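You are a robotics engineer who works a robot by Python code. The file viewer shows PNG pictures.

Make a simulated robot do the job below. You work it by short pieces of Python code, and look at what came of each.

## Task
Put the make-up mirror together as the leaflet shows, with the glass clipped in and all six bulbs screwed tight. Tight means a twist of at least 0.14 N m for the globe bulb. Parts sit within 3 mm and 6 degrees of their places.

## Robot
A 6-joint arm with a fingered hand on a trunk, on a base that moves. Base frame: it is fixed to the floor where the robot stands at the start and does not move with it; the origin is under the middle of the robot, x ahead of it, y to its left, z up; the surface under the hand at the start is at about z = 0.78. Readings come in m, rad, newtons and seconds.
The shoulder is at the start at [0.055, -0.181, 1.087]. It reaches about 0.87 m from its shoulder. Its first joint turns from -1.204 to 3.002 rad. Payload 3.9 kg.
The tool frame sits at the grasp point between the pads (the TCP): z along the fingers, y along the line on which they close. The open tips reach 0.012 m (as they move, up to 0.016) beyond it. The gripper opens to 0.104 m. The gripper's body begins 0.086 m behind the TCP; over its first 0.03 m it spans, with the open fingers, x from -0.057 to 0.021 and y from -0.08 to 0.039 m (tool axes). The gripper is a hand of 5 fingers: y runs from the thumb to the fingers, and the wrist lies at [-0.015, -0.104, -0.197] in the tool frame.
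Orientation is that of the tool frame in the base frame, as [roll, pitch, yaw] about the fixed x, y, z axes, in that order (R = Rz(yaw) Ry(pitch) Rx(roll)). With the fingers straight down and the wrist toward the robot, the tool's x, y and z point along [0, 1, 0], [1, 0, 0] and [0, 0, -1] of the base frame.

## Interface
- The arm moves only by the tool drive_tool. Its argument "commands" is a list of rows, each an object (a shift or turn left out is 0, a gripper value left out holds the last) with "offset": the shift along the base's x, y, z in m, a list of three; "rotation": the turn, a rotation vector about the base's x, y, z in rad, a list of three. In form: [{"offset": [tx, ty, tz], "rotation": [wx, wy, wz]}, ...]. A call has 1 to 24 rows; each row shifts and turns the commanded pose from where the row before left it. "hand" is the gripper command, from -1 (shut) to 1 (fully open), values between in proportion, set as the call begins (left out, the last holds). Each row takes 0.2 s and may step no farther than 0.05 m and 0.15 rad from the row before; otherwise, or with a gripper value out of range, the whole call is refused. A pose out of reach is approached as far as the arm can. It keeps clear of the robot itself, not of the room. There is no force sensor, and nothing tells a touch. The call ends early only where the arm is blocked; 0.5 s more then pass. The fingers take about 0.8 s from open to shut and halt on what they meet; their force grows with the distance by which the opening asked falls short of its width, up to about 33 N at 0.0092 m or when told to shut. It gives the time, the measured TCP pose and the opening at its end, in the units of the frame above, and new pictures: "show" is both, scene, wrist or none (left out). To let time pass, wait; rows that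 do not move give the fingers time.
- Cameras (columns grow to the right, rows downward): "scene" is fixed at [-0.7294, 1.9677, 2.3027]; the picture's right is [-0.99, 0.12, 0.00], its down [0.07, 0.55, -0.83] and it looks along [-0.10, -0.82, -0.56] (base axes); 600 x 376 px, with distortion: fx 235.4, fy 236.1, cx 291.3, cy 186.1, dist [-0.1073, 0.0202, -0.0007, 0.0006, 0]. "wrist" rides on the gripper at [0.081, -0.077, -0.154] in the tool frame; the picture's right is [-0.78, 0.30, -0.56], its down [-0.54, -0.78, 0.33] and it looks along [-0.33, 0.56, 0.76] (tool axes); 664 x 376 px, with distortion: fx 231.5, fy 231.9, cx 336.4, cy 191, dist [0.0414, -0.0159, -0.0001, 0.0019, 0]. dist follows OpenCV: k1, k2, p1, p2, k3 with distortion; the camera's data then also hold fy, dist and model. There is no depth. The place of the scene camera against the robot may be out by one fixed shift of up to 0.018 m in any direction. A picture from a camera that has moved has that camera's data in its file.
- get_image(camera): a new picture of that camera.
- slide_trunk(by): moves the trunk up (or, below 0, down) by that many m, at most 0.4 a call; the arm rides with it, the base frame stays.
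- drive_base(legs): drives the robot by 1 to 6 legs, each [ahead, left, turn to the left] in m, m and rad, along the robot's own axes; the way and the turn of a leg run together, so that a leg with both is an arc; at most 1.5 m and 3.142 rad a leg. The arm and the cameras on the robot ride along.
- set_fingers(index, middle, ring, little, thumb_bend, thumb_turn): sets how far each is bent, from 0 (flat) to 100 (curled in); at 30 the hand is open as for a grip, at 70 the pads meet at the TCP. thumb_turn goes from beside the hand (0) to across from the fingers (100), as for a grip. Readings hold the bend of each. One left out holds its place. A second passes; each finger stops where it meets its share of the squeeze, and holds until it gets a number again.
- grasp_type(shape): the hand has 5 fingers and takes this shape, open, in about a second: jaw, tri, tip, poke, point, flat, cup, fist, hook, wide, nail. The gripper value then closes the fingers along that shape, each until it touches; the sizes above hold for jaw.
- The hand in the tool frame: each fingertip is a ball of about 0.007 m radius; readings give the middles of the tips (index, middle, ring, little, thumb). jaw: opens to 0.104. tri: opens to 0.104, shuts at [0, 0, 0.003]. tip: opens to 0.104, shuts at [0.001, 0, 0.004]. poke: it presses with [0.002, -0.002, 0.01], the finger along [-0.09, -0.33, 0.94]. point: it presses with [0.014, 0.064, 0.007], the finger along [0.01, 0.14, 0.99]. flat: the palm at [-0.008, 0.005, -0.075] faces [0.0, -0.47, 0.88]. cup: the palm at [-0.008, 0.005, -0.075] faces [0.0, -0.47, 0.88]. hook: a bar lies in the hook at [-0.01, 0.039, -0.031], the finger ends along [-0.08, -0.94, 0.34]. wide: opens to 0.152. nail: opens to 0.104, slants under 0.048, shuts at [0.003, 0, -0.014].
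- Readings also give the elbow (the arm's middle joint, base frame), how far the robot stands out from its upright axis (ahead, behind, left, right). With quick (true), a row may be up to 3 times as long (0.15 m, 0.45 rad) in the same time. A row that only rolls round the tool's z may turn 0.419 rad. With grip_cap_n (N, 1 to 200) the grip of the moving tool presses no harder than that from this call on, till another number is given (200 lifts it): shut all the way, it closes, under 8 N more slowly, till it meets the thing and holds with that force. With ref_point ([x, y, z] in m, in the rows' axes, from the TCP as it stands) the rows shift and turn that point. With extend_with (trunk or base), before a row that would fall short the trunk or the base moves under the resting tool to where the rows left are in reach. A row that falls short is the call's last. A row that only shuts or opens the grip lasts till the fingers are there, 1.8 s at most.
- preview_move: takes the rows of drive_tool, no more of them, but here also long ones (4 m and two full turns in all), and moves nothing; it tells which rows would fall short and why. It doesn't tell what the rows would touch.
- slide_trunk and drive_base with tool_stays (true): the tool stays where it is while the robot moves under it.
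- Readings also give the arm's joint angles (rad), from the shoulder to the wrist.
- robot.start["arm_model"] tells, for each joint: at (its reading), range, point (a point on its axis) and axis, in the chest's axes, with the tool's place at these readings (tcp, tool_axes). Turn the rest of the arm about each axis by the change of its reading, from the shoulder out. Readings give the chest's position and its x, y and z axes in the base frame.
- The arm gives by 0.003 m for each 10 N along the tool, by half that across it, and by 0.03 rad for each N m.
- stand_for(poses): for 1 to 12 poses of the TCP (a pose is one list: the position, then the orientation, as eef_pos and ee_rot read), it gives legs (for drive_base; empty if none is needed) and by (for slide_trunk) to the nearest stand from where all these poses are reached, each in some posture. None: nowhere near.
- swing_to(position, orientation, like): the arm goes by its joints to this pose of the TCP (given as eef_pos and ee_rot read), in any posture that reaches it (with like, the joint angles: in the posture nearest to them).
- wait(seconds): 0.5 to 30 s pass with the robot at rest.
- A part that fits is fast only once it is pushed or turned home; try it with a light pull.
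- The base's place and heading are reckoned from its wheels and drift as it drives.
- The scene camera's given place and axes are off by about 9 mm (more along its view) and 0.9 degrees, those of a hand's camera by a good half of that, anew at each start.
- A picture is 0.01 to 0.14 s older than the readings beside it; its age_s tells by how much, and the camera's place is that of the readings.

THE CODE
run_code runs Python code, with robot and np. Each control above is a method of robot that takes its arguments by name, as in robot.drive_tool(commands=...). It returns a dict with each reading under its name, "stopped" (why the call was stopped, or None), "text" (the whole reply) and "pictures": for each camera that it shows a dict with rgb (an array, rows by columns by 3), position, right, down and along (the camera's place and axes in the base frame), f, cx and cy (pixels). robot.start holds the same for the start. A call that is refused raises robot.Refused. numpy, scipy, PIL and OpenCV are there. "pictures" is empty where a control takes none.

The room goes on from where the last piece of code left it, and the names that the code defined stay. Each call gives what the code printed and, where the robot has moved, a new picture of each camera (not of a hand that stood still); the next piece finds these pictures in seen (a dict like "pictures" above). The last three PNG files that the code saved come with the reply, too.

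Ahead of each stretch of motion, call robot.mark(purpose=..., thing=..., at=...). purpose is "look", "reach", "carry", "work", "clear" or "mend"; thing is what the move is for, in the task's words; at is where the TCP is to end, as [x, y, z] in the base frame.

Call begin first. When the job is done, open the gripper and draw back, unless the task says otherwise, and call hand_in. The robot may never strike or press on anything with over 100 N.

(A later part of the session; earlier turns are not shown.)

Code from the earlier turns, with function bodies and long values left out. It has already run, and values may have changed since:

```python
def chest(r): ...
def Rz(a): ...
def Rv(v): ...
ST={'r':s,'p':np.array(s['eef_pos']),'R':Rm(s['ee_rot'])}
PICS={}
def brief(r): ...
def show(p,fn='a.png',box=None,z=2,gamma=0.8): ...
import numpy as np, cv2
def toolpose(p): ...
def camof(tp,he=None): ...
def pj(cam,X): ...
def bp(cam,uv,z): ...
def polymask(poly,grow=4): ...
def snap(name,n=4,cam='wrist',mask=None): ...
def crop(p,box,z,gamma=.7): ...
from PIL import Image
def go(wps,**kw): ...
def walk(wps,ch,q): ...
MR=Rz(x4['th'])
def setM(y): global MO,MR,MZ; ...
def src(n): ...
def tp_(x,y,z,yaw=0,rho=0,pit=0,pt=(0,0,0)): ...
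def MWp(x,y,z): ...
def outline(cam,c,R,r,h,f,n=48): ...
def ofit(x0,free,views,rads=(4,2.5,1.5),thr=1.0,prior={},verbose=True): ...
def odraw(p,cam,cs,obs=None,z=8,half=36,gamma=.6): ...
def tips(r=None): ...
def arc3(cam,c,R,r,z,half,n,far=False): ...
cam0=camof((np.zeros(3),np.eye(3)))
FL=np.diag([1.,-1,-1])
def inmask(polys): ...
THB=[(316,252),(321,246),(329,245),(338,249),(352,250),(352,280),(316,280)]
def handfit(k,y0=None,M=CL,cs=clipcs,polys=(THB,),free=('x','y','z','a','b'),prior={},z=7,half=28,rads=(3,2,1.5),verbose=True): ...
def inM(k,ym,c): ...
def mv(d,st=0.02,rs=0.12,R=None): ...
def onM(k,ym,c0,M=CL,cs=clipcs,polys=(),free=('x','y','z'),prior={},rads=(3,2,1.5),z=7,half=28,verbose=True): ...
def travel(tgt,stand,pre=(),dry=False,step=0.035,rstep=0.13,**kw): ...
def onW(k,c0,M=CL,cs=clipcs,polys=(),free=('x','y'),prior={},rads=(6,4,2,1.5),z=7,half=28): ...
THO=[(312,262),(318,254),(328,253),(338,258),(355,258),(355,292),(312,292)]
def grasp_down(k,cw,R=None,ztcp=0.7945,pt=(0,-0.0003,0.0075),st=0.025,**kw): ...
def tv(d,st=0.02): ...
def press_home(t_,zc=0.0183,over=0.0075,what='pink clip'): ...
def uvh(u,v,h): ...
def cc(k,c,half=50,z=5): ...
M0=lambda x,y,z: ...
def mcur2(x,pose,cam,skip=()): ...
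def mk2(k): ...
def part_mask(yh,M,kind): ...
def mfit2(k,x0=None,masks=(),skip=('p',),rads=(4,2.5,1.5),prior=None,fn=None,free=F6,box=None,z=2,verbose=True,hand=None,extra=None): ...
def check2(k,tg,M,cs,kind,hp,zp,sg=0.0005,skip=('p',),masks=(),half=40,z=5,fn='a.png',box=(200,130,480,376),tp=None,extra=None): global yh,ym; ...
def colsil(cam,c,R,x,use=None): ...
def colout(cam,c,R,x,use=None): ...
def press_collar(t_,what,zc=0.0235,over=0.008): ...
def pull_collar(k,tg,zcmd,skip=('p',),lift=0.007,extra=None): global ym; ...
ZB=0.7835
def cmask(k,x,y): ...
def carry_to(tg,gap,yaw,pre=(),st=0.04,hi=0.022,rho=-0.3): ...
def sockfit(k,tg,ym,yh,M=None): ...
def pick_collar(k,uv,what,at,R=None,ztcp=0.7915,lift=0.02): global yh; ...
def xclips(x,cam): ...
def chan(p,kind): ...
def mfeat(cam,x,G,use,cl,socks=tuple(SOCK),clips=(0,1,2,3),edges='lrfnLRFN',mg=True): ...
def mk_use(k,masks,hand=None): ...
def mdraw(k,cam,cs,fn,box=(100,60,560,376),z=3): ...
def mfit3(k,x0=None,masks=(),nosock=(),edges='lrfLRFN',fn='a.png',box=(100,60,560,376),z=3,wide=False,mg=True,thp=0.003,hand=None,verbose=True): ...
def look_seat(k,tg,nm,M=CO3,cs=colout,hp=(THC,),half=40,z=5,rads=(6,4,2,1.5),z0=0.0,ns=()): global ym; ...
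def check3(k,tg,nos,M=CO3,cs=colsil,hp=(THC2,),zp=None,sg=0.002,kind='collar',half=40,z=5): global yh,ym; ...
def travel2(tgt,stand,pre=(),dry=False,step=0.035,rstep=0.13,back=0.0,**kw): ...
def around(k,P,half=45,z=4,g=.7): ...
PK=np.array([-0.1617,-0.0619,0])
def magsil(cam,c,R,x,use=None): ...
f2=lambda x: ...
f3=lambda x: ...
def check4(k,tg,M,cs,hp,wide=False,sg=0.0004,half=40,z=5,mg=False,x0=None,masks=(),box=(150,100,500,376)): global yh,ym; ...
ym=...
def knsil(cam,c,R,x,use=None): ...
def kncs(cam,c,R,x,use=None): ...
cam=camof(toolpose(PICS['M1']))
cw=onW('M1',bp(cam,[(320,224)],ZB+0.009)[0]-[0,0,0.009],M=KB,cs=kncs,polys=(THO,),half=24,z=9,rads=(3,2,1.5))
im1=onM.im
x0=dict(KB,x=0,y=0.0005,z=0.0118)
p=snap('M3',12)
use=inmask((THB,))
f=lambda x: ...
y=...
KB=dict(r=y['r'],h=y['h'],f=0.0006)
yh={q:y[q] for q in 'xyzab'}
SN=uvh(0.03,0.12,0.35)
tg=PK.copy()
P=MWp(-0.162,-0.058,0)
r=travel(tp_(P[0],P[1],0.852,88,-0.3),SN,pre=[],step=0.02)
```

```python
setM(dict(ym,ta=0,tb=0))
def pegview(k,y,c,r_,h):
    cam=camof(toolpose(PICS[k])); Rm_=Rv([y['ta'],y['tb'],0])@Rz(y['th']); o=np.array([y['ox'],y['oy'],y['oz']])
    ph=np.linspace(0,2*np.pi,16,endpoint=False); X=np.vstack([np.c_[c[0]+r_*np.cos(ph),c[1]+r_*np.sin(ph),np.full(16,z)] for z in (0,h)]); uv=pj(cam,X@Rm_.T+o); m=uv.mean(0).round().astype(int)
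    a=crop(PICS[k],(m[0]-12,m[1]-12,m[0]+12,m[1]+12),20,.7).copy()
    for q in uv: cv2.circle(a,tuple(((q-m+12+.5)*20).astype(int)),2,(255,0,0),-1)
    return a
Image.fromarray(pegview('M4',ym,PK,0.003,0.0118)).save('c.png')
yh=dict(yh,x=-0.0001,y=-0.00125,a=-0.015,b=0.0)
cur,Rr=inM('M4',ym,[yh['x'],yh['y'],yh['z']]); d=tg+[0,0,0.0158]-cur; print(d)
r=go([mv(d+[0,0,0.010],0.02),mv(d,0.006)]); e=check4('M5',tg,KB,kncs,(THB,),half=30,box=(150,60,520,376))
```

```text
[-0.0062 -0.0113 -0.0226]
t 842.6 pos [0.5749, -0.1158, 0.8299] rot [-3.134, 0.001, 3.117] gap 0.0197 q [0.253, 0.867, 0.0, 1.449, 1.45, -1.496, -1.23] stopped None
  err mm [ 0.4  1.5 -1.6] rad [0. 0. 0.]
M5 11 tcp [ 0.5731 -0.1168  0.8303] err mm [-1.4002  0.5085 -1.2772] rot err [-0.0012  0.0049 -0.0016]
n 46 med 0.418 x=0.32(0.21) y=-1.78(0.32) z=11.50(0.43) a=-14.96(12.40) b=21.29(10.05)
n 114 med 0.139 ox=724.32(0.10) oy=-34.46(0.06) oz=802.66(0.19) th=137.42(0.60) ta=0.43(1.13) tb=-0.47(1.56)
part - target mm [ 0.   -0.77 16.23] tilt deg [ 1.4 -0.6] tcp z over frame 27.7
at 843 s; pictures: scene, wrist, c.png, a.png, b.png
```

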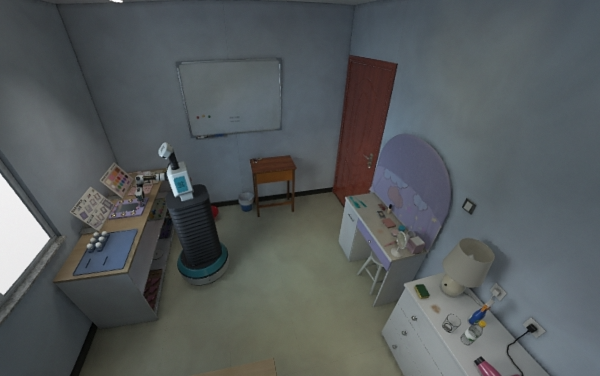

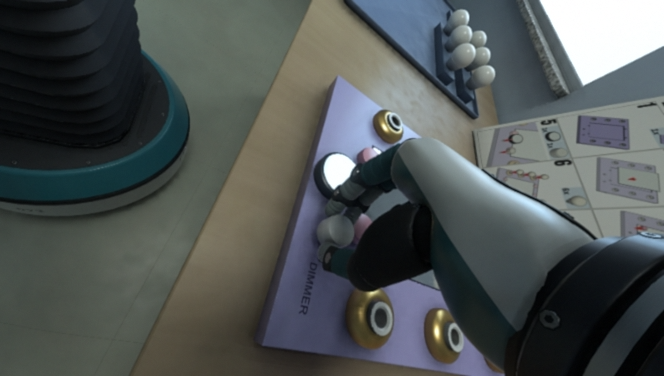

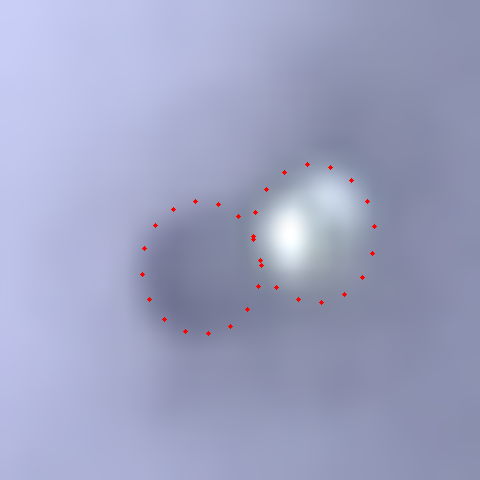

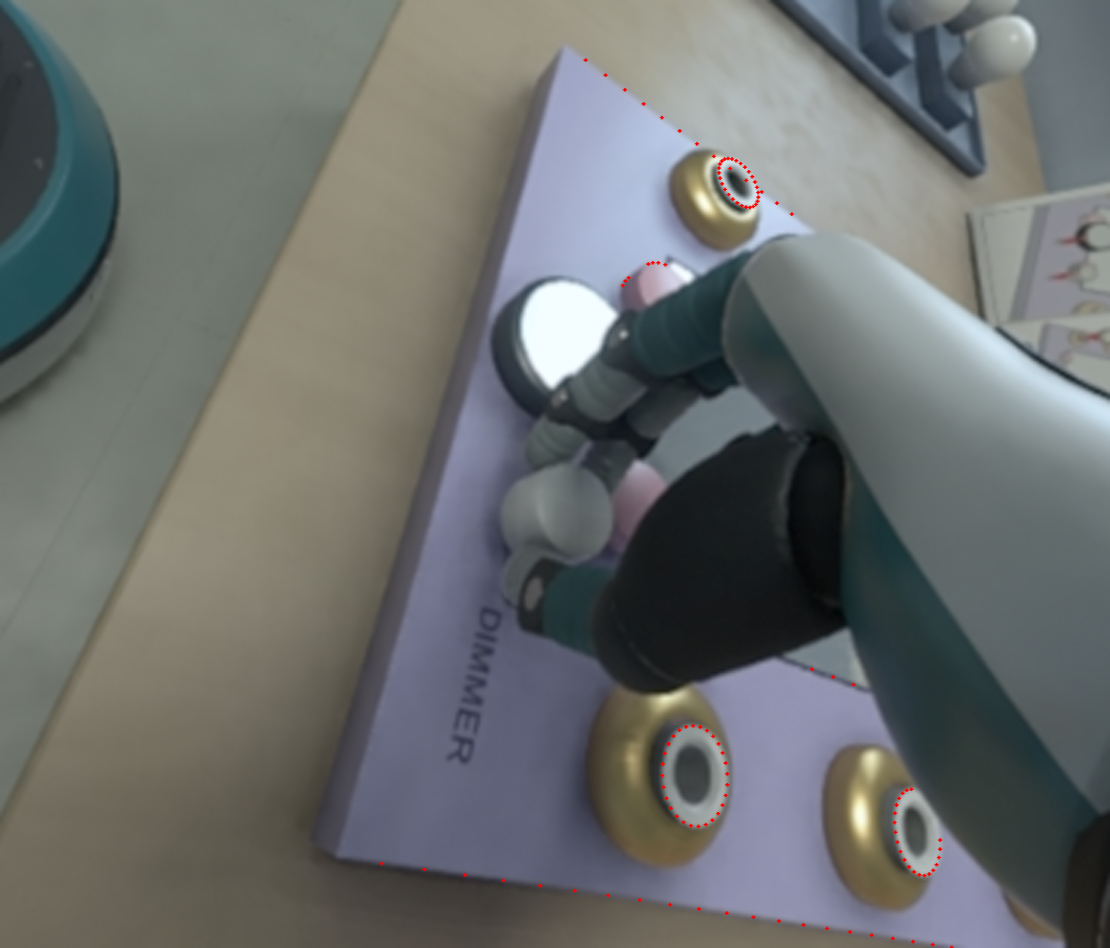

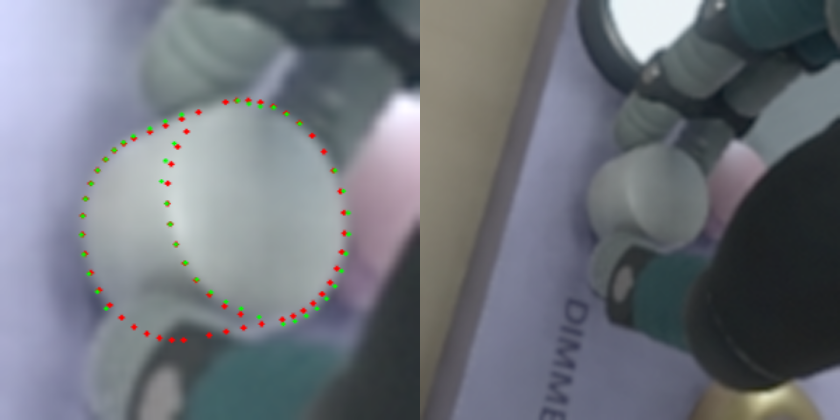

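```python
yh=dict(yh,x=0.0,y=-0.0014,z=0.012); e=np.array([0.00025,-0.0005,0.0157])
r=go([mv([-e[0],-e[1],-0.002],0.003),mv([-e[0],-e[1],-0.010],0.002)]); tips(); e=check4('M6',tg,KB,kncs,(THB,),half=30,box=(150,60,520,376),sg=0.001)
Image.fromarray(np.hstack([crop(PICS[k],(300,195,375,275),7,.6) for k in ('M5','M6')])).save('a.png')
```

```text
t 844.1 pos [0.575, -0.1164, 0.8213] rot [-3.134, 0.001, 3.117] gap 0.021 q [0.253, 0.85, 0.0, 1.429, 1.433, -1.492, -1.248] stopped None
  err mm [ 0.8  0.5 -0.2] rad [0. 0. 0.]
tips [[9.1, 14.8, 4.3], [-8.9, 14.4, 3.1], [0.8, -19.5, 3.3]] z [0.8169 0.8181 0.8181]
M6 11 tcp [ 0.573 -0.116  0.82 ] err mm [-1.2104  0.8704 -1.5286] rot err [-0.001   0.0033 -0.0005]
n 45 med 0.15 x=2.64(0.29) y=-4.17(0.30) z=5.96(0.48) a=-40.87(14.57) b=122.29(10.83)
n 103 med 0.142 ox=725.17(0.10) oy=-33.64(0.07) oz=802.26(0.19) th=138.80(0.65) ta=1.00(1.08) tb=-1.35(1.52)
part - target mm [-3.68 -2.34 12.14] tilt deg [ 6.8 -2.9] tcp z over frame 18.1
at 844 s; pictures: scene, wrist, b.png, a.png
```

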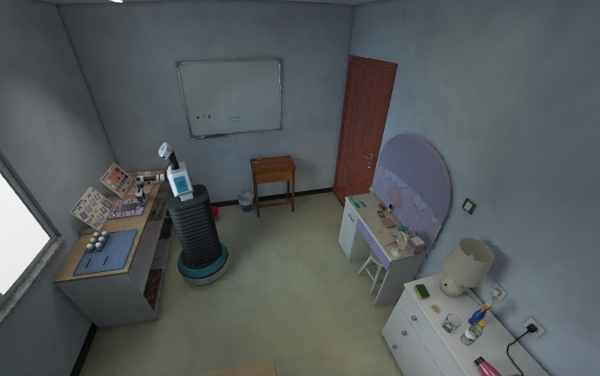

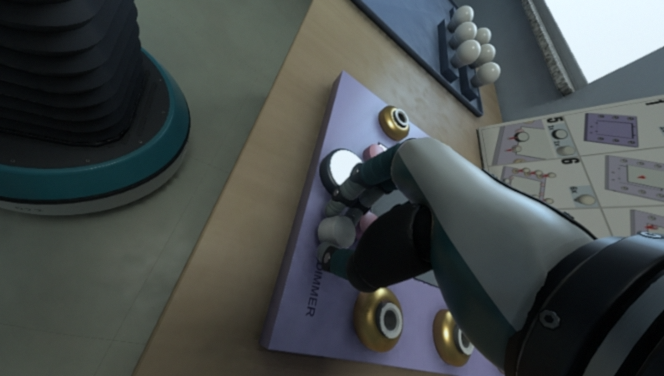

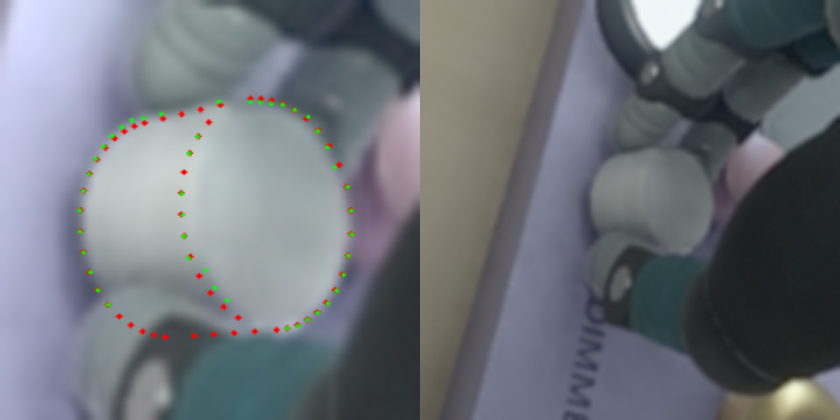

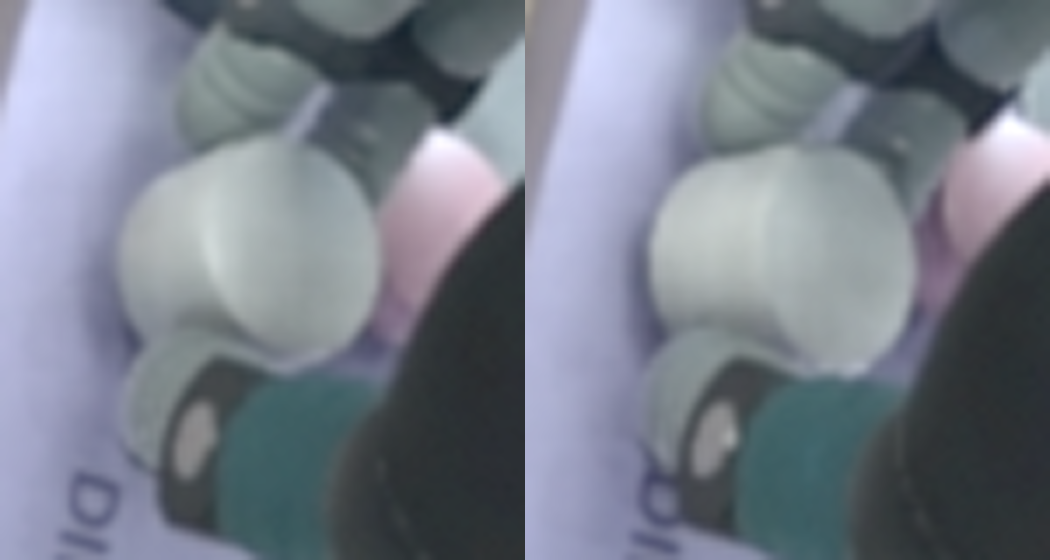

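```python
def gripc(r):
    ft=np.array(r['fingertips'])[[0,1,4]]; A=2*(ft[1:,:2]-ft[0,:2]); b=(ft[1:,:2]**2).sum(1)-(ft[0,:2]**2).sum(); c=np.linalg.solve(A,b); return np.r_[0.5*(c[0]+ft[:,0].mean()*0+ (ft[0,0]+ft[1,0])/2),c[1],ft[:,2].mean()],np.linalg.norm(ft[0,:2]-c)
def knfit(k,y0,gz=0.0035,sg=0.0004,g=None):
    p=PICS[k]; g=gripc(p['r'])[0] if g is None else g; use=inmask((THB,))
    def cc(x):
        R=Rv([x['a'],x['b'],0])@FL; return np.array([x['gx'],x['gy'],gz])-R[:,2]*x['s'],R
    f=lambda x:(cam0,kncs(cam0,*cc(x),x,use))
    y=ofit(dict(KB,**y0),['gx','gy','s','a','b','r'],[(p,f)],rads=(2.5,1.5,1.2),prior={'gx':(g[0],sg),'gy':(g[1],sg),'r':(KB['r'],0.0003)})
    knfit.im=odraw(p,*f(y),ofit.obs[0],z=9,half=26); c,R=cc(y); ym=mfit3(k,mg=False,fn=None,masks=[polymask(np.array([(312,208),(360,208),(360,275),(312,275)],float),0)],verbose=False)
    cur,Rr=inM(k,ym,c); print(k,'grip',(g*1000).round(1),'bottom - peg',((cur-tg)*1000).round(2),'tilt',np.degrees((Rr@R[:,2])[:2]).round(1),'tcp',((inM(k,ym,[0,0,0])[0]-tg)*1000).round(2)); return y,c,ym
ims=[]
for k in ('M3','M4','M5','M6'):
    if k=='M3': print(gripc(PICS[k]['r'])); continue
    y,c,ym=knfit(k,dict(gx=0,gy=-0.0012,s=0.0085 if k!='M6' else 0.006,a=-0.02,b=0.0 if k!='M6' else 0.12)); ims.append(knfit.im)
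Image.fromarray(np.hstack(ims)).save('a.png')
```

```text
(array([ 0.0005, -0.0007,  0.0033]), np.float64(0.01847767401348605))
n 46 med 0.219 gx=-0.18(0.30) gy=-1.03(0.27) s=9.20(0.56) a=-29.29(14.01) b=30.81(11.70) r=12.24(0.09)
M4 grip [-0.1 -1.   3.7] bottom - peg [ 6.04 11.81 37.72] tilt [ 1.8 -1.5] tcp [ 6.33 12.64 50.4 ]
n 45 med 0.148 gx=-0.62(0.33) gy=-1.65(0.31) s=8.91(0.60) a=7.47(15.53) b=25.56(11.17) r=12.65(0.09)
M5 grip [-0.1 -1.   3.7] bottom - peg [ 0.71 -0.83 15.32] tilt [1.8 0.7] tcp [ 0.67  1.03 27.71]
n 46 med 0.132 gx=-0.05(0.37) gy=-2.20(0.25) s=6.41(0.56) a=-63.86(14.61) b=151.07(10.27) r=12.75(0.08)
M6 grip [ 0.3 -1.3  3.6] bottom - peg [-1.61 -0.31  8.25] tilt [ 8.2 -4.5] tcp [-0.37  1.4  18.05]
at 844 s; pictures: a.png
```

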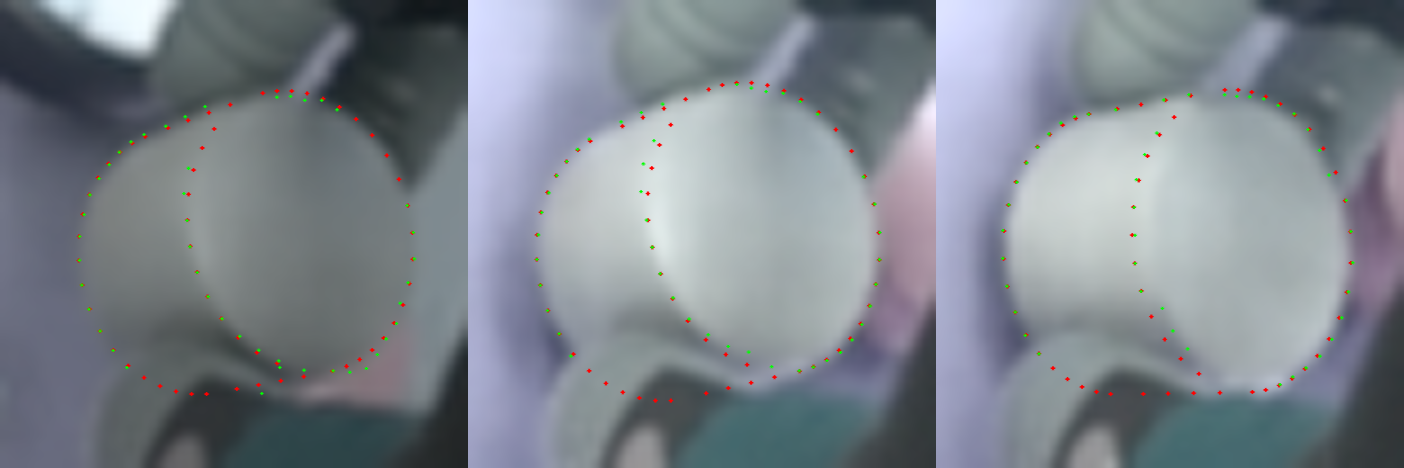

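```python
robot.mark(purpose='mend',thing='white knob (cocked on its peg)',at=[round(float(v),3) for v in ST['p']])
piv=ST['p']+MR@np.array([-0.001,-0.00185,-0.008]); rv=MR@np.radians([-4.2,-7.5,0]); W=[]
for f_ in (0.33,0.67,1.0):
    D=Rv(rv*f_); W.append((piv+D@(ST['p']-piv),D@ST['R']))
print(walk([(ST['p'],ST['R'])]+W,chest(ST['r']),np.array(ST['r']['joint angles']))[0].min())
r=go(W); tips(); p=snap('M7',10)
y,c,ym=knfit('M7',dict(gx=0,gy=-0.002,s=0.0064,a=-0.06,b=0.15)); Image.fromarray(np.hstack([knfit.im,cv2.resize(crop(p,(285,180,390,285),5,.6),knfit.im.shape[:2])])).save('a.png')
```

```text
0.508010097358492
t 845.2 pos [0.5739, -0.1162, 0.8197] rot [-3.081, 0.145, 3.121] gap 0.0189 q [0.105, 0.913, 0.0, 1.606, 1.395, -1.304, -1.22] stopped None
  err mm [ 0.8  0.2 -1.8] rad [-0.001 -0.003  0.   ]
tips [[9.4, 14.5, 4.0], [-8.9, 14.4, 3.1], [-0.1, -19.2, 3.6]] z [0.8135 0.8171 0.8173]
M7 11 tcp [ 0.5717 -0.1171  0.8189] err mm [-1.4464 -0.6187 -2.5456] rot err [-0.0052  0.0019 -0.0011]
n 41 med 0.188 gx=-0.01(0.38) gy=-2.18(0.24) s=6.35(0.63) a=-147.81(16.46) b=101.20(14.80) r=12.67(0.08)
M7 grip [ 0.3 -1.1  3.6] bottom - peg [-0.96 -0.2   7.5 ] tilt [-2.8 -4.4] tcp [-1.36  1.77 17.14]
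at 845 s; pictures: scene, wrist, a.png
```

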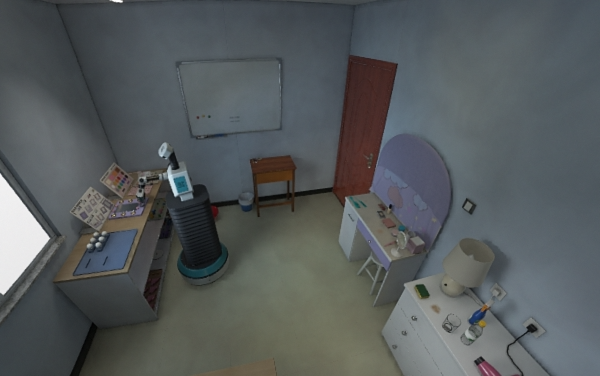

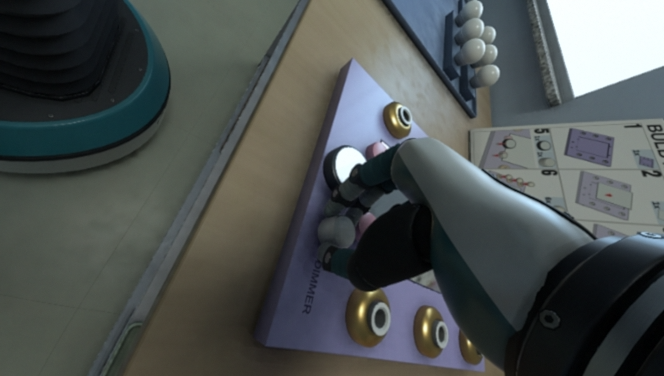

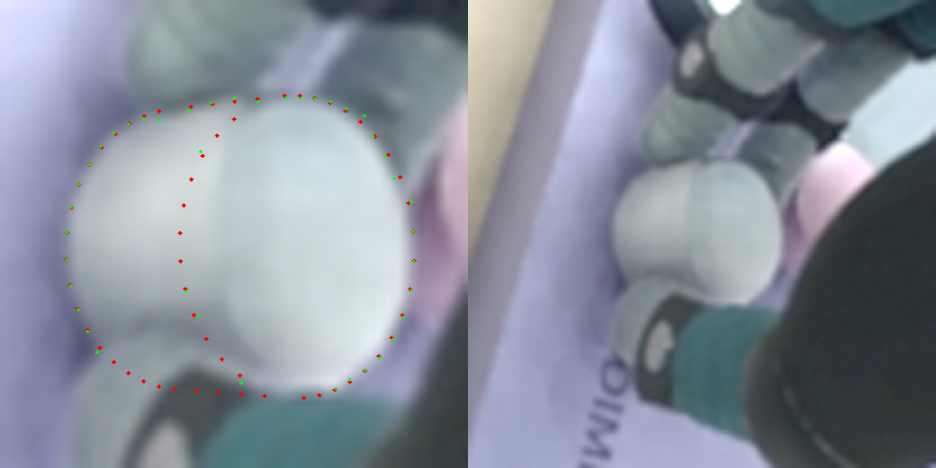

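```python
def knfit(k,y0,gz=0.0035,sg=0.0004,g=None,pol='lum',half=1.0):
    p=PICS[k]; g=gripc(p['r'])[0] if g is None else g; use=inmask((THB,))
    def cc(x):
        R=Rv([x['a'],x['b'],0])@FL; return np.array([x['gx'],x['gy'],gz])-R[:,2]*x['s'],R
    def f(x):
        c,R=cc(x); X2,N2=arc3(cam0,c,R,x['r']-0.0002,x['h']-0.0002,half,14); return cam0,knsil(cam0,c,R,x,use)+[(X2,N2,pol,use)]
    y=ofit(dict(KB,**y0),['gx','gy','s','a','b','r'],[(p,f)],rads=(2.5,1.5,1.2),prior={'gx':(g[0],sg),'gy':(g[1],sg),'r':(KB['r'],0.0003)},thr=0.5)
    knfit.im=odraw(p,*f(y),ofit.obs[0],z=9,half=26); c,R=cc(y); ym=mfit3(k,mg=False,fn=None,masks=[polymask(np.array([(312,208),(360,208),(360,275),(312,275)],float),0)],verbose=False)
    cur,Rr=inM(k,ym,c); print(k,'grip',(g*1000).round(1),'bottom - peg',((cur-tg)*1000).round(2),'tilt',np.degrees((Rr@R[:,2])[:2]).round(1),'tcp',((inM(k,ym,[0,0,0])[0]-tg)*1000).round(2)); return y,c,ym
ims=[]
for pol,a_,b_ in (('dark',-0.05,0.3),('lum',-0.05,0.3),('neutral',-0.05,0.3)):
    y,c,ym=knfit('M7',dict(gx=0,gy=-0.002,s=0.006,a=a_,b=b_),pol=pol); ims.append(knfit.im)
def stretch(k,box,z):
    a=PICS[k]['rgb'][box[1]:box[3],box[0]:box[2]].mean(2); lo,hi=np.percentile(a,[35,99.5]); return np.repeat(cv2.resize(np.clip((a-lo)/(hi-lo)*255,0,255).astype(np.uint8),None,fx=z,fy=z,interpolation=cv2.INTER_CUBIC)[...,None],3,2)
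Image.fromarray(np.vstack([np.hstack(ims),np.hstack([stretch(k,(310,205,362,257),9) for k in ('M5','M6','M7')])])).save('a.png')
```

```text
n 44 med 0.223 gx=0.00(0.38) gy=-2.40(0.26) s=6.66(0.55) a=-31.38(23.95) b=223.85(9.86) r=12.61(0.09)
M7 grip [ 0.3 -1.1  3.6] bottom - peg [-1.92 -1.01  7.21] tilt [5.2 1. ] tcp [-1.36  1.77 17.14]
n 44 med 0.164 gx=-0.06(0.38) gy=-2.40(0.27) s=6.74(0.55) a=4.28(13.17) b=215.06(13.33) r=12.67(0.09)
M7 grip [ 0.3 -1.1  3.6] bottom - peg [-1.85 -1.27  7.14] tilt [5.  3.1] tcp [-1.36  1.77 17.14]
n 43 med 0.178 gx=-0.05(0.38) gy=-2.37(0.27) s=6.64(0.56) a=-7.59(15.61) b=198.44(18.75) r=12.68(0.10)
M7 grip [ 0.3 -1.1  3.6] bottom - peg [-1.73 -1.18  7.22] tilt [3.9 2.6] tcp [-1.36  1.77 17.14]
at 845 s; pictures: a.png
```

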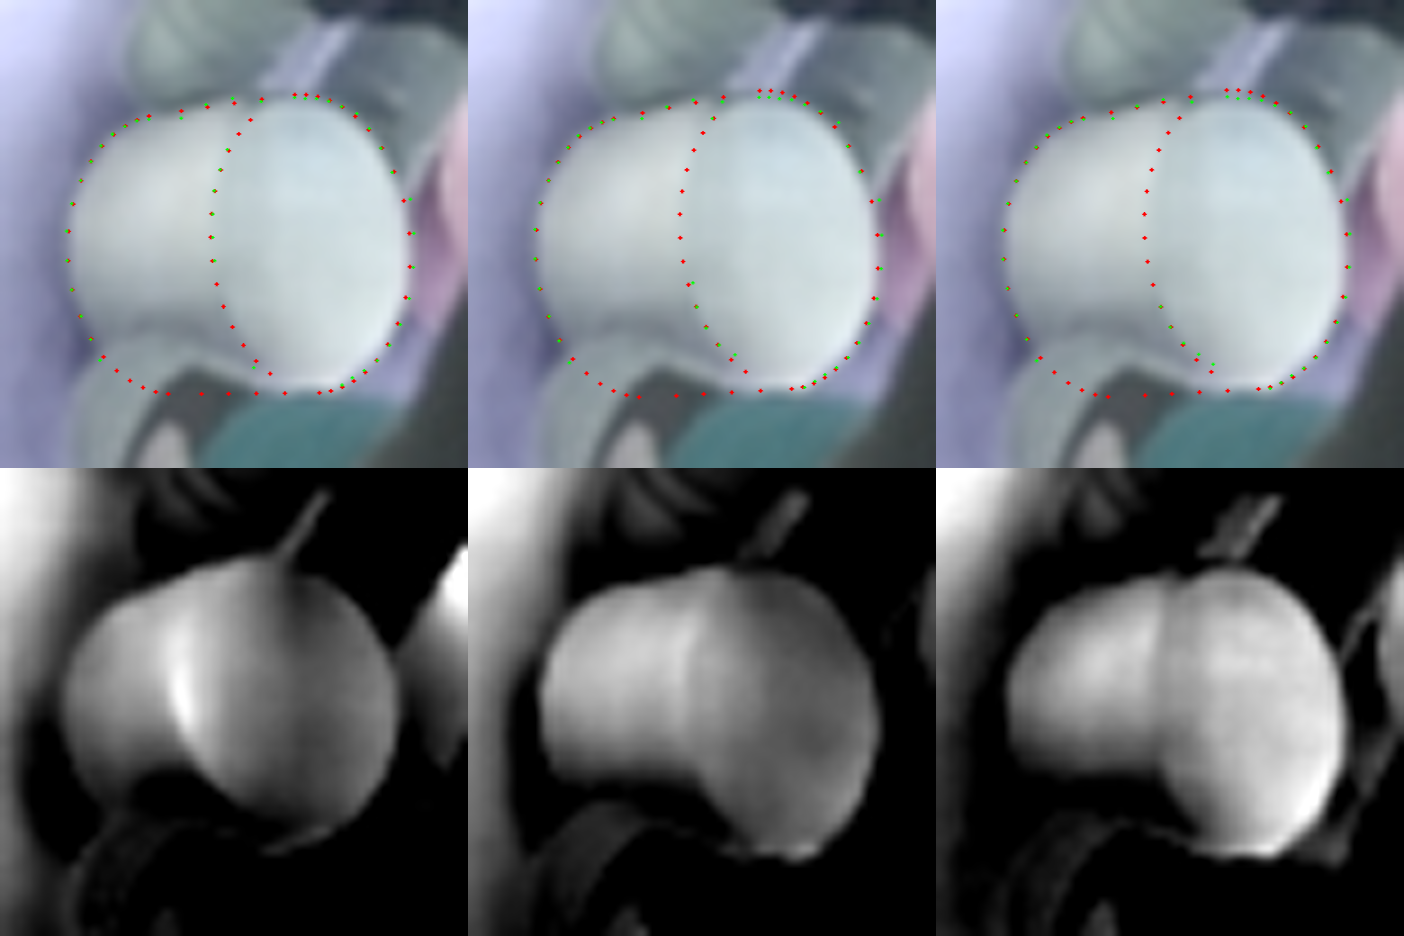

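```python
r=go([mv([-0.0003,-0.0002,-0.0015],0.002)],quiet=True)
r=go([mv([0,0,0])]*3,hand=-0.42,grip_cap_n=30); tips(); p=snap('M8',10)
ym=mfit3('M8',mg=False,fn=None,masks=[polymask(np.array([(305,208),(360,208),(360,280),(305,280)],float),0)]); ims=[]
for z0 in (0.0,0.005):
    y=onM('M8',ym,tg+[0,0,z0],KB,knsil,(THO,),free=('x','y','z','a','b'),prior={'x':(0,0.0005),'y':(0,0.0005),'a':(0,0.05),'b':(0,0.05)},rads=(4,2.5,1.5),half=26,z=9); ims.append(onM.im)
print('tcp',((inM('M8',ym,[0,0,0])[0]-tg)*1000).round(1))
Image.fromarray(np.hstack(ims+[cv2.resize(crop(p,(285,180,390,285),5,.6),ims[0].shape[:2])])).save('a.png')
```

```text
t 847.2 pos [0.5735, -0.1139, 0.8188] rot [-3.081, 0.144, 3.122] gap 0.0305 q [0.101, 0.911, 0.0, 1.606, 1.393, -1.302, -1.222] stopped None
  err mm [ 0.7  2.8 -1.2] rad [-0.001 -0.002  0.001]
tips [[9.2, 21.8, 4.1], [-8.8, 21.2, 3.4], [-0.5, -24.0, 3.3]] z [0.8121 0.8154 0.8171]
M8 11 tcp [ 0.5712 -0.117   0.8182] err mm [-1.6446 -0.3514 -1.7934] rot err [-0.0014  0.0009 -0.0023]
n 136 med 0.186 ox=725.18(0.11) oy=-35.64(0.04) oz=802.86(0.18) th=137.31(0.44) ta=2.49(1.00) tb=-3.27(1.26)
n 43 med 0.193 x=-2.34(0.37) y=0.03(0.28) z=3.04(0.61) a=94.11(22.30) b=1.86(37.07)
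n 44 med 0.202 x=-2.34(0.37) y=0.03(0.28) z=-1.94(0.62) a=95.83(22.03) b=-0.58(37.10)
tcp [-1.9  2.4 16. ]
at 847 s; pictures: scene, wrist, a.png
```

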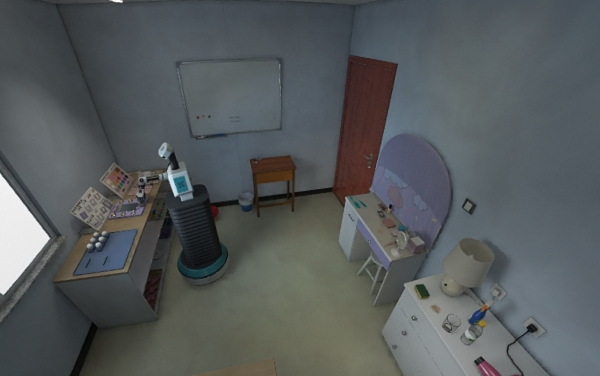

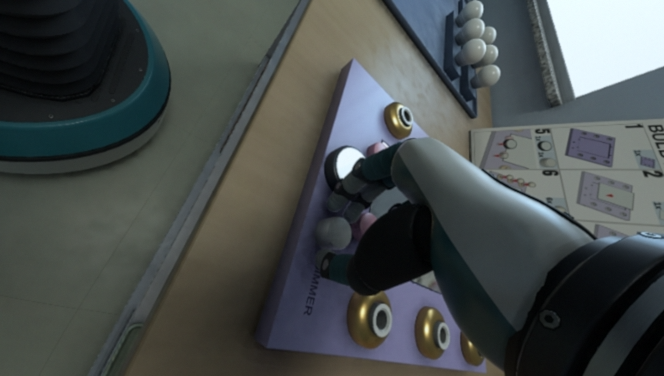

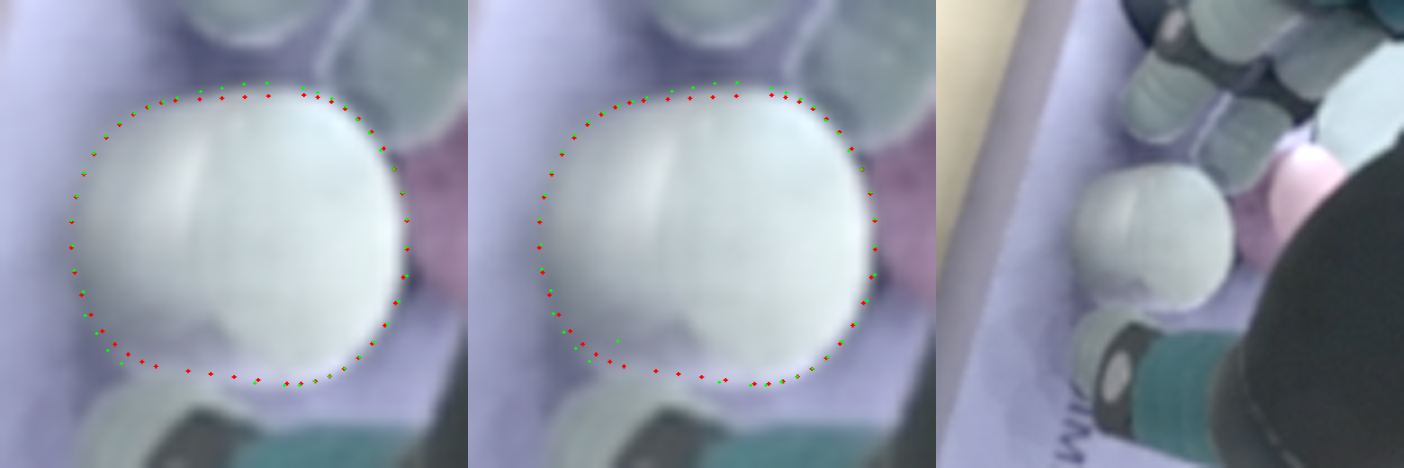

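```python
robot.mark(purpose='work',thing='white knob (push it home)',at=[round(float(v),3) for v in MWp(*PK)+[0,0,0.031]])
Rl=tp_(0,0,0,88.6,-0.3)[1]
r=go([mv([0,0,0.012],0.006),mv([0.001,-0.002,0.022],0.006,0.08,R=Rl)],hand=-0.42); p=snap('M9',10)
ym=mfit3('M9',mg=False,fn=None,masks=[polymask(np.array([(295,208),(350,208),(350,280),(295,280)],float),0)]); ims=[]
y=onM('M9',ym,tg,KB,kncs,(THO,),free=('x','y','z','a','b'),prior={'x':(0,0.0005),'y':(0,0.0005),'a':(0,0.05),'b':(0,0.05)},rads=(4,2.5,1.5),half=26,z=9); ims.append(onM.im)
y0=onM('M9',ym,tg,KB,kncs,(THO,),free=('x','y'),rads=(4,2.5,1.5),half=26,z=9); ims.append(onM.im)
t_=inM('M9',ym,[0,0,0])[0]-tg; print('tcp',(t_*1000).round(1))
Image.fromarray(np.hstack(ims+[cv2.resize(crop(p,(275,180,380,285),5,.6),ims[0].shape[:2])])).save('a.png')
```

```text
t 848.5 pos [0.5736, -0.1164, 0.8407] rot [-3.137, 0.0, 3.119] gap 0.0305 q [0.241, 0.897, 0.0, 1.482, 1.482, -1.492, -1.206] stopped None
  err mm [-0.5  2.1 -1.3] rad [ 0.001 -0.     0.002]
M9 11 tcp [ 0.5718 -0.1172  0.8412] err mm [-2.3254  1.2733 -0.7941] rot err [0.0004 0.0041 0.0002]
n 117 med 0.175 ox=725.15(0.11) oy=-34.39(0.06) oz=803.43(0.22) th=138.96(0.62) ta=2.40(1.23) tb=-1.73(1.76)
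n 54 med 0.157 x=-0.91(0.29) y=-0.25(0.24) z=2.59(0.62) a=27.70(10.89) b=-36.70(8.77)
n 53 med 0.357 x=-0.30(0.10) y=0.57(0.09)
tcp [-1.6  1.2 38.2]
at 848 s; pictures: scene, wrist, a.png
```

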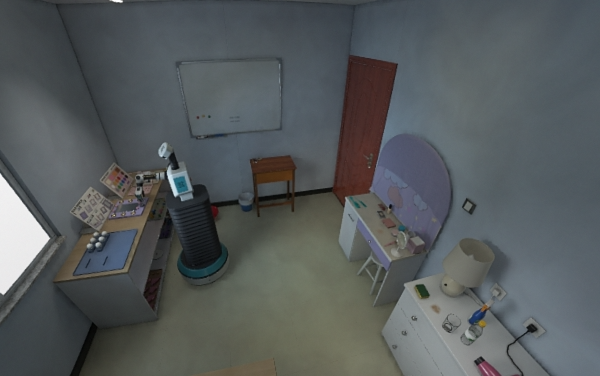

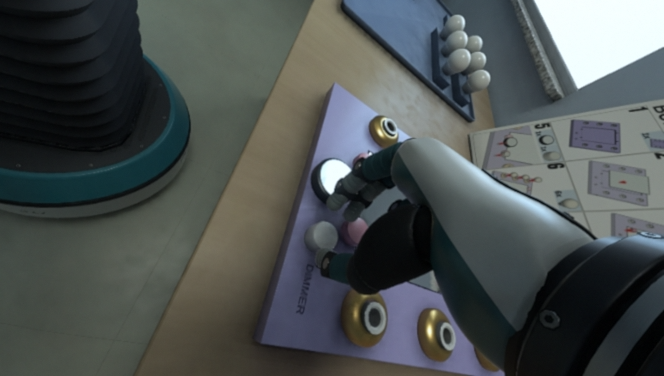

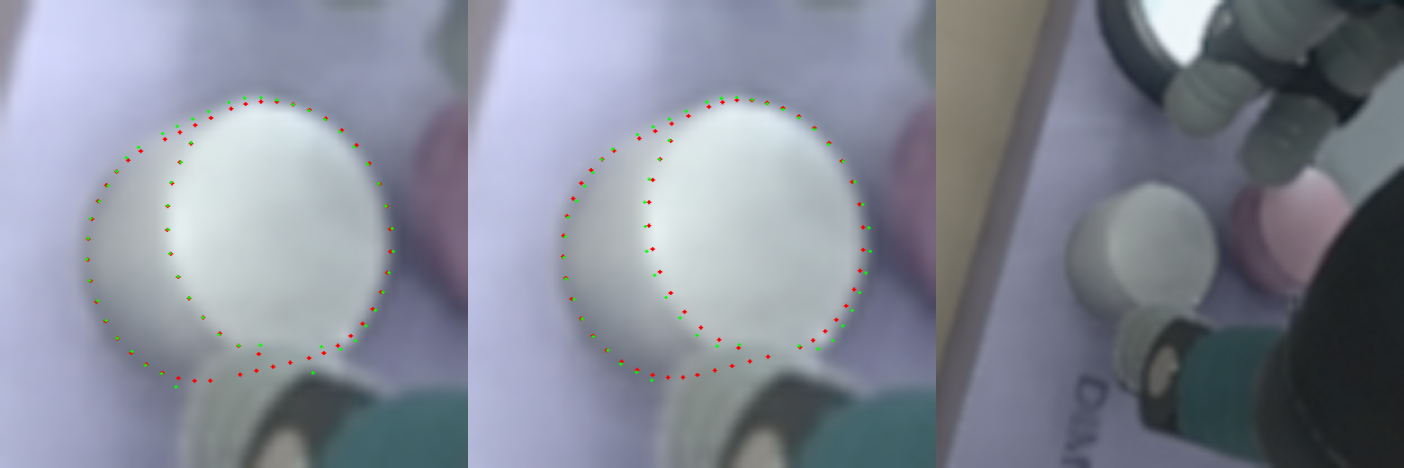

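```python
r=press_home(t_-np.array([-0.0004,0.0003,0]),zc=0.0308,over=0.0072,what='white knob'); tips(); brief(r)
p=snap('M10',4); ym=mfit3('M10',mg=False,fn=None,masks=[polymask(np.array([(295,208),(350,208),(350,280),(295,280)],float),0)]); print('tcp',((inM('M10',ym,[0,0,0])[0]-tg)*1000).round(1)); show(p,'a.png',box=(250,150,410,310),z=5)
```

```text
press: give mm 7.4 None
tips [[9.6, 2.7, 3.1], [-9.6, 1.3, 2.3], [0.5, 2.7, 1.1]] z [0.8303 0.8313 0.8324]
t 851.2 pos [0.5742, -0.1147, 0.8335] rot [-3.139, 0.008, 3.121] gap 0.0002 q [0.26, 0.871, 0.0, 1.44, 1.459, -1.499, -1.239] stopped None
M10 5 tcp [ 0.5729 -0.1165  0.833 ] err mm [-2.5373  2.7244  5.6709] rot err [ 0.0022 -0.0014  0.0035]
n 116 med 0.152 ox=724.23(0.11) oy=-33.75(0.06) oz=802.27(0.20) th=139.95(0.61) ta=1.27(1.12) tb=-3.09(1.60)
tcp [ 0.4  1.1 31.3]
at 851 s; pictures: scene, wrist, a.png
```

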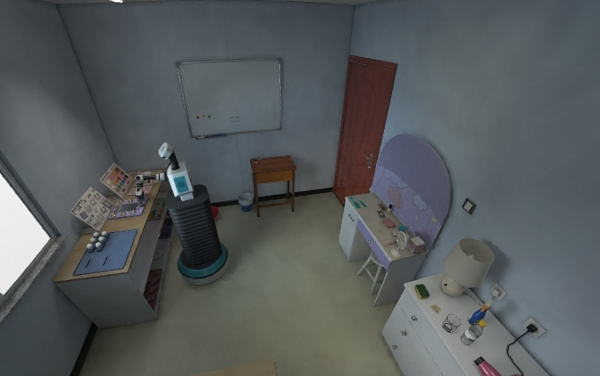

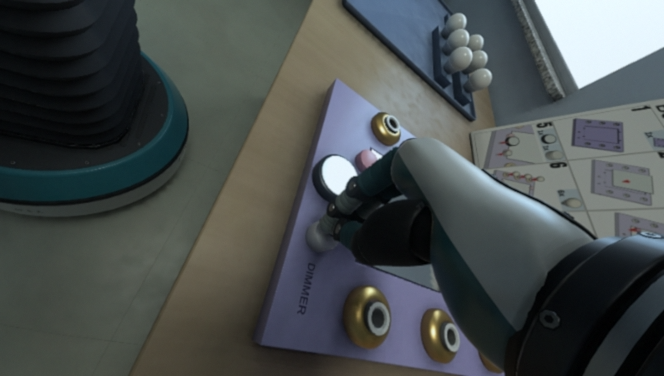

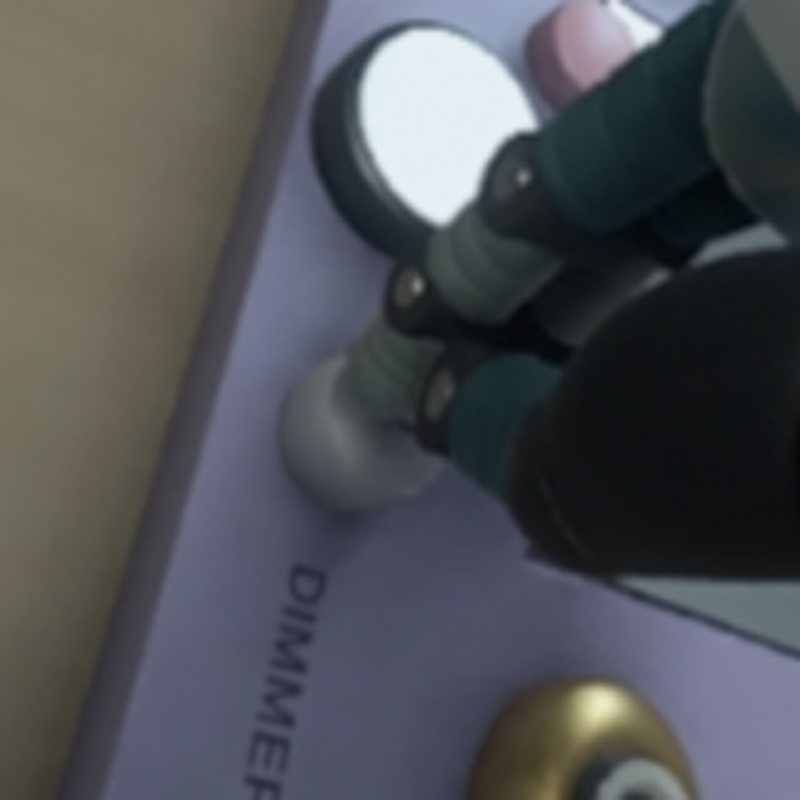

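```python
robot.mark(purpose='work',thing='white knob (light pull to try it)',at=[round(float(v),3) for v in MWp(*PK)+[0,0,0.018]])
zc=0.0308; over=0.0072
r=go([mv([0,0,over+0.004],0.006)],quiet=True)
r=go([mv([0,0,0.001]),mv([0,0,0.0012]),mv([0,0,0.017-zc-0.004],0.006)],hand=-0.33,quiet=True)
r=robot.drive_tool(commands=[{'offset':[0,0,0]}]*2,hand=-1,grip_cap_n=5); ST['r']=r; tips(); pa=snap('M11a',4)
r=go([mv([0,0,0.007],0.0035)],quiet=True); tips()
p=snap('M11',8)
for k in ('M11a','M11'):
    ym=mfit3(k,mg=False,fn=None,masks=[polymask(np.array([(300,208),(360,208),(360,280),(300,280)],float),0)]); y=onM(k,ym,tg+[-0.0003,0.0005,0],KB,knsil,(THB,),free=('z',),rads=(5,3,2),half=30,z=8); print('tcp',((inM(k,ym,[0,0,0])[0]-tg)*1000).round(1))
Image.fromarray(np.hstack([crop(pa,(280,180,384,284),5,.6),crop(p,(280,180,384,284),5,.6),cv2.resize(onM.im,(520,520))])).save('a.png')
```

```text
tips [[8.6, 14.9, 4.1], [-8.6, 15.5, 4.2], [0.7, -18.3, 2.6]] z [0.8159 0.8158 0.8176]
M11a 5 tcp [ 0.5726 -0.1173  0.8183] err mm [-2.7515  1.8974 -2.4392] rot err [-0.0018  0.0024 -0.0001]
tips [[8.8, 16.1, 5.2], [-8.8, 15.1, 5.0], [0.7, -18.3, 2.6]] z [0.8193 0.8195 0.8221]
M11 9 tcp [ 0.5731 -0.1173  0.8237] err mm [-2.3196  1.9196 -4.0718] rot err [-0.0005  0.0041 -0.    ]
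n 103 med 0.134 ox=725.06(0.11) oy=-34.91(0.07) oz=801.94(0.19) th=137.58(0.68) ta=0.55(1.08) tb=-2.16(1.47)
n 36 med 0.386 z=0.09(0.16)
tcp [-0.5  1.2 16.8]
n 108 med 0.14 ox=724.16(0.11) oy=-34.49(0.06) oz=801.90(0.18) th=138.18(0.60) ta=3.01(1.09) tb=-0.78(1.48)
n 38 med 0.66 z=-0.14(0.19)
tcp [ 0.7  0.8 22.2]
at 856 s; pictures: scene, wrist, a.png
```

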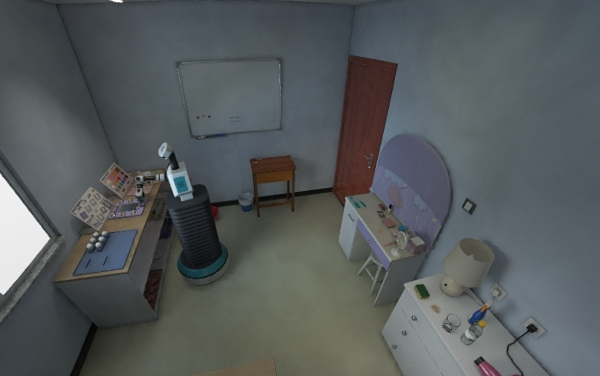

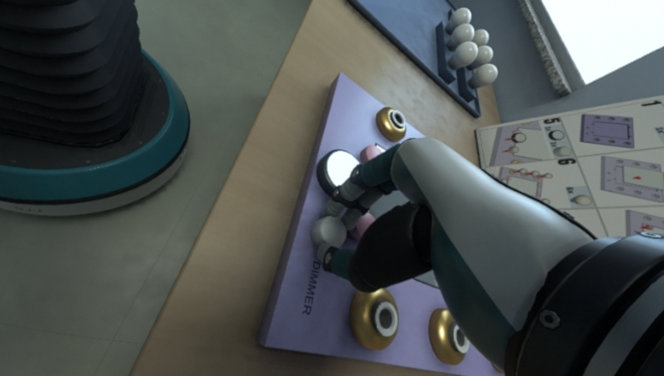

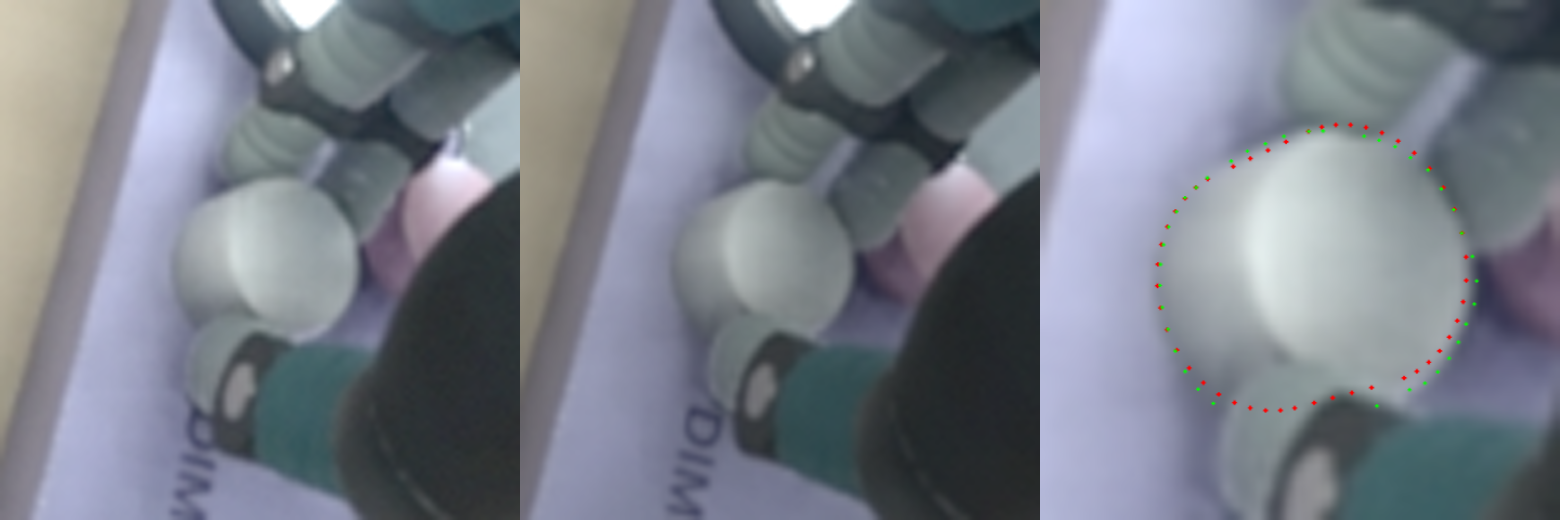

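```python
setM(dict(ym,ta=0,tb=0))
am=robot.start['arm_model']; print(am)
src('ikv'); src('qmarg')
for n in ('fkv','fk'):
    if n in globals(): src(n)
```

```text
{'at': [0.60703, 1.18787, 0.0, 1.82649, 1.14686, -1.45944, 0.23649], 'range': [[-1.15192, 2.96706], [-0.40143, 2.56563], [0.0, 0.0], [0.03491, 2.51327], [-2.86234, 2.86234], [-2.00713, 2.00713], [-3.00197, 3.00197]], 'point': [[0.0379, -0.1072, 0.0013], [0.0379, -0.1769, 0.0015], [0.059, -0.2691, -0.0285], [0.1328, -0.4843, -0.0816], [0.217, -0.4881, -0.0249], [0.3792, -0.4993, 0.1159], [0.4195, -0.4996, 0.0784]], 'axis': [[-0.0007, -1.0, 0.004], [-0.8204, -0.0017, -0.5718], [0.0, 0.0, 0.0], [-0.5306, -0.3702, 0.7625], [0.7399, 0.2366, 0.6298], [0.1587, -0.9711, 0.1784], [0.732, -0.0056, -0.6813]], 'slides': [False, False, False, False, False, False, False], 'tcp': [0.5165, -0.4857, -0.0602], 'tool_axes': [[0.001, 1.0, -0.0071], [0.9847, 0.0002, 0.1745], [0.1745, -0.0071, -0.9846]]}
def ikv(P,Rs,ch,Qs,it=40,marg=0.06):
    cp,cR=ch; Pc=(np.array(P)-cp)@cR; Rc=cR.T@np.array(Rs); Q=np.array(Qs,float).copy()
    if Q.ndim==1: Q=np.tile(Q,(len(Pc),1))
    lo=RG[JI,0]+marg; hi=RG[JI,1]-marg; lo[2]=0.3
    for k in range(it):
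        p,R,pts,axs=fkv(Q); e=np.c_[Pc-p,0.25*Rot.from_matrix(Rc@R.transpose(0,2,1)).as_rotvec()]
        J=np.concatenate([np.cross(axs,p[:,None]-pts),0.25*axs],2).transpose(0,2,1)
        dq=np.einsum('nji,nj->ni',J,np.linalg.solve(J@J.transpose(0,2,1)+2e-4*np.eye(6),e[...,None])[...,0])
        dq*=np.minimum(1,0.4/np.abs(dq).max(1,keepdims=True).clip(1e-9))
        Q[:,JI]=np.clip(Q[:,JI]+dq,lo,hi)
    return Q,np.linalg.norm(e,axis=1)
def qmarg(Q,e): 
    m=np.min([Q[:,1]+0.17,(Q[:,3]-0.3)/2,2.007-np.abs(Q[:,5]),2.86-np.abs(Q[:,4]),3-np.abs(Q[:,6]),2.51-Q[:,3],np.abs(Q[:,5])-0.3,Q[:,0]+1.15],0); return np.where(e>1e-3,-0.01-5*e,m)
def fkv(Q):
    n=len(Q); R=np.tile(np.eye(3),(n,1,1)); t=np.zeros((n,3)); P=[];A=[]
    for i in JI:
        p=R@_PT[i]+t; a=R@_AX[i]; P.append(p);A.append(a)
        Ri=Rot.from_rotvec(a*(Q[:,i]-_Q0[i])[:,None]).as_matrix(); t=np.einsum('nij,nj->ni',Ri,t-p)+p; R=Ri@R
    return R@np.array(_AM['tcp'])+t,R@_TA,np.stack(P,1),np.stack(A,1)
at 856 s; pictures: none, as the robot has not moved
```

```python
Image.fromarray(np.hstack([crop(PICS['H4'],(375,0,480,130),7,.6),crop(PICS['M4'],(410,5,500,135),7,.6)])).save('a.png')
show(PICS['F1'],'b.png'); show(PICS['F2'],'c.png')
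```

```text
at 856 s; pictures: a.png, b.png, c.png
```

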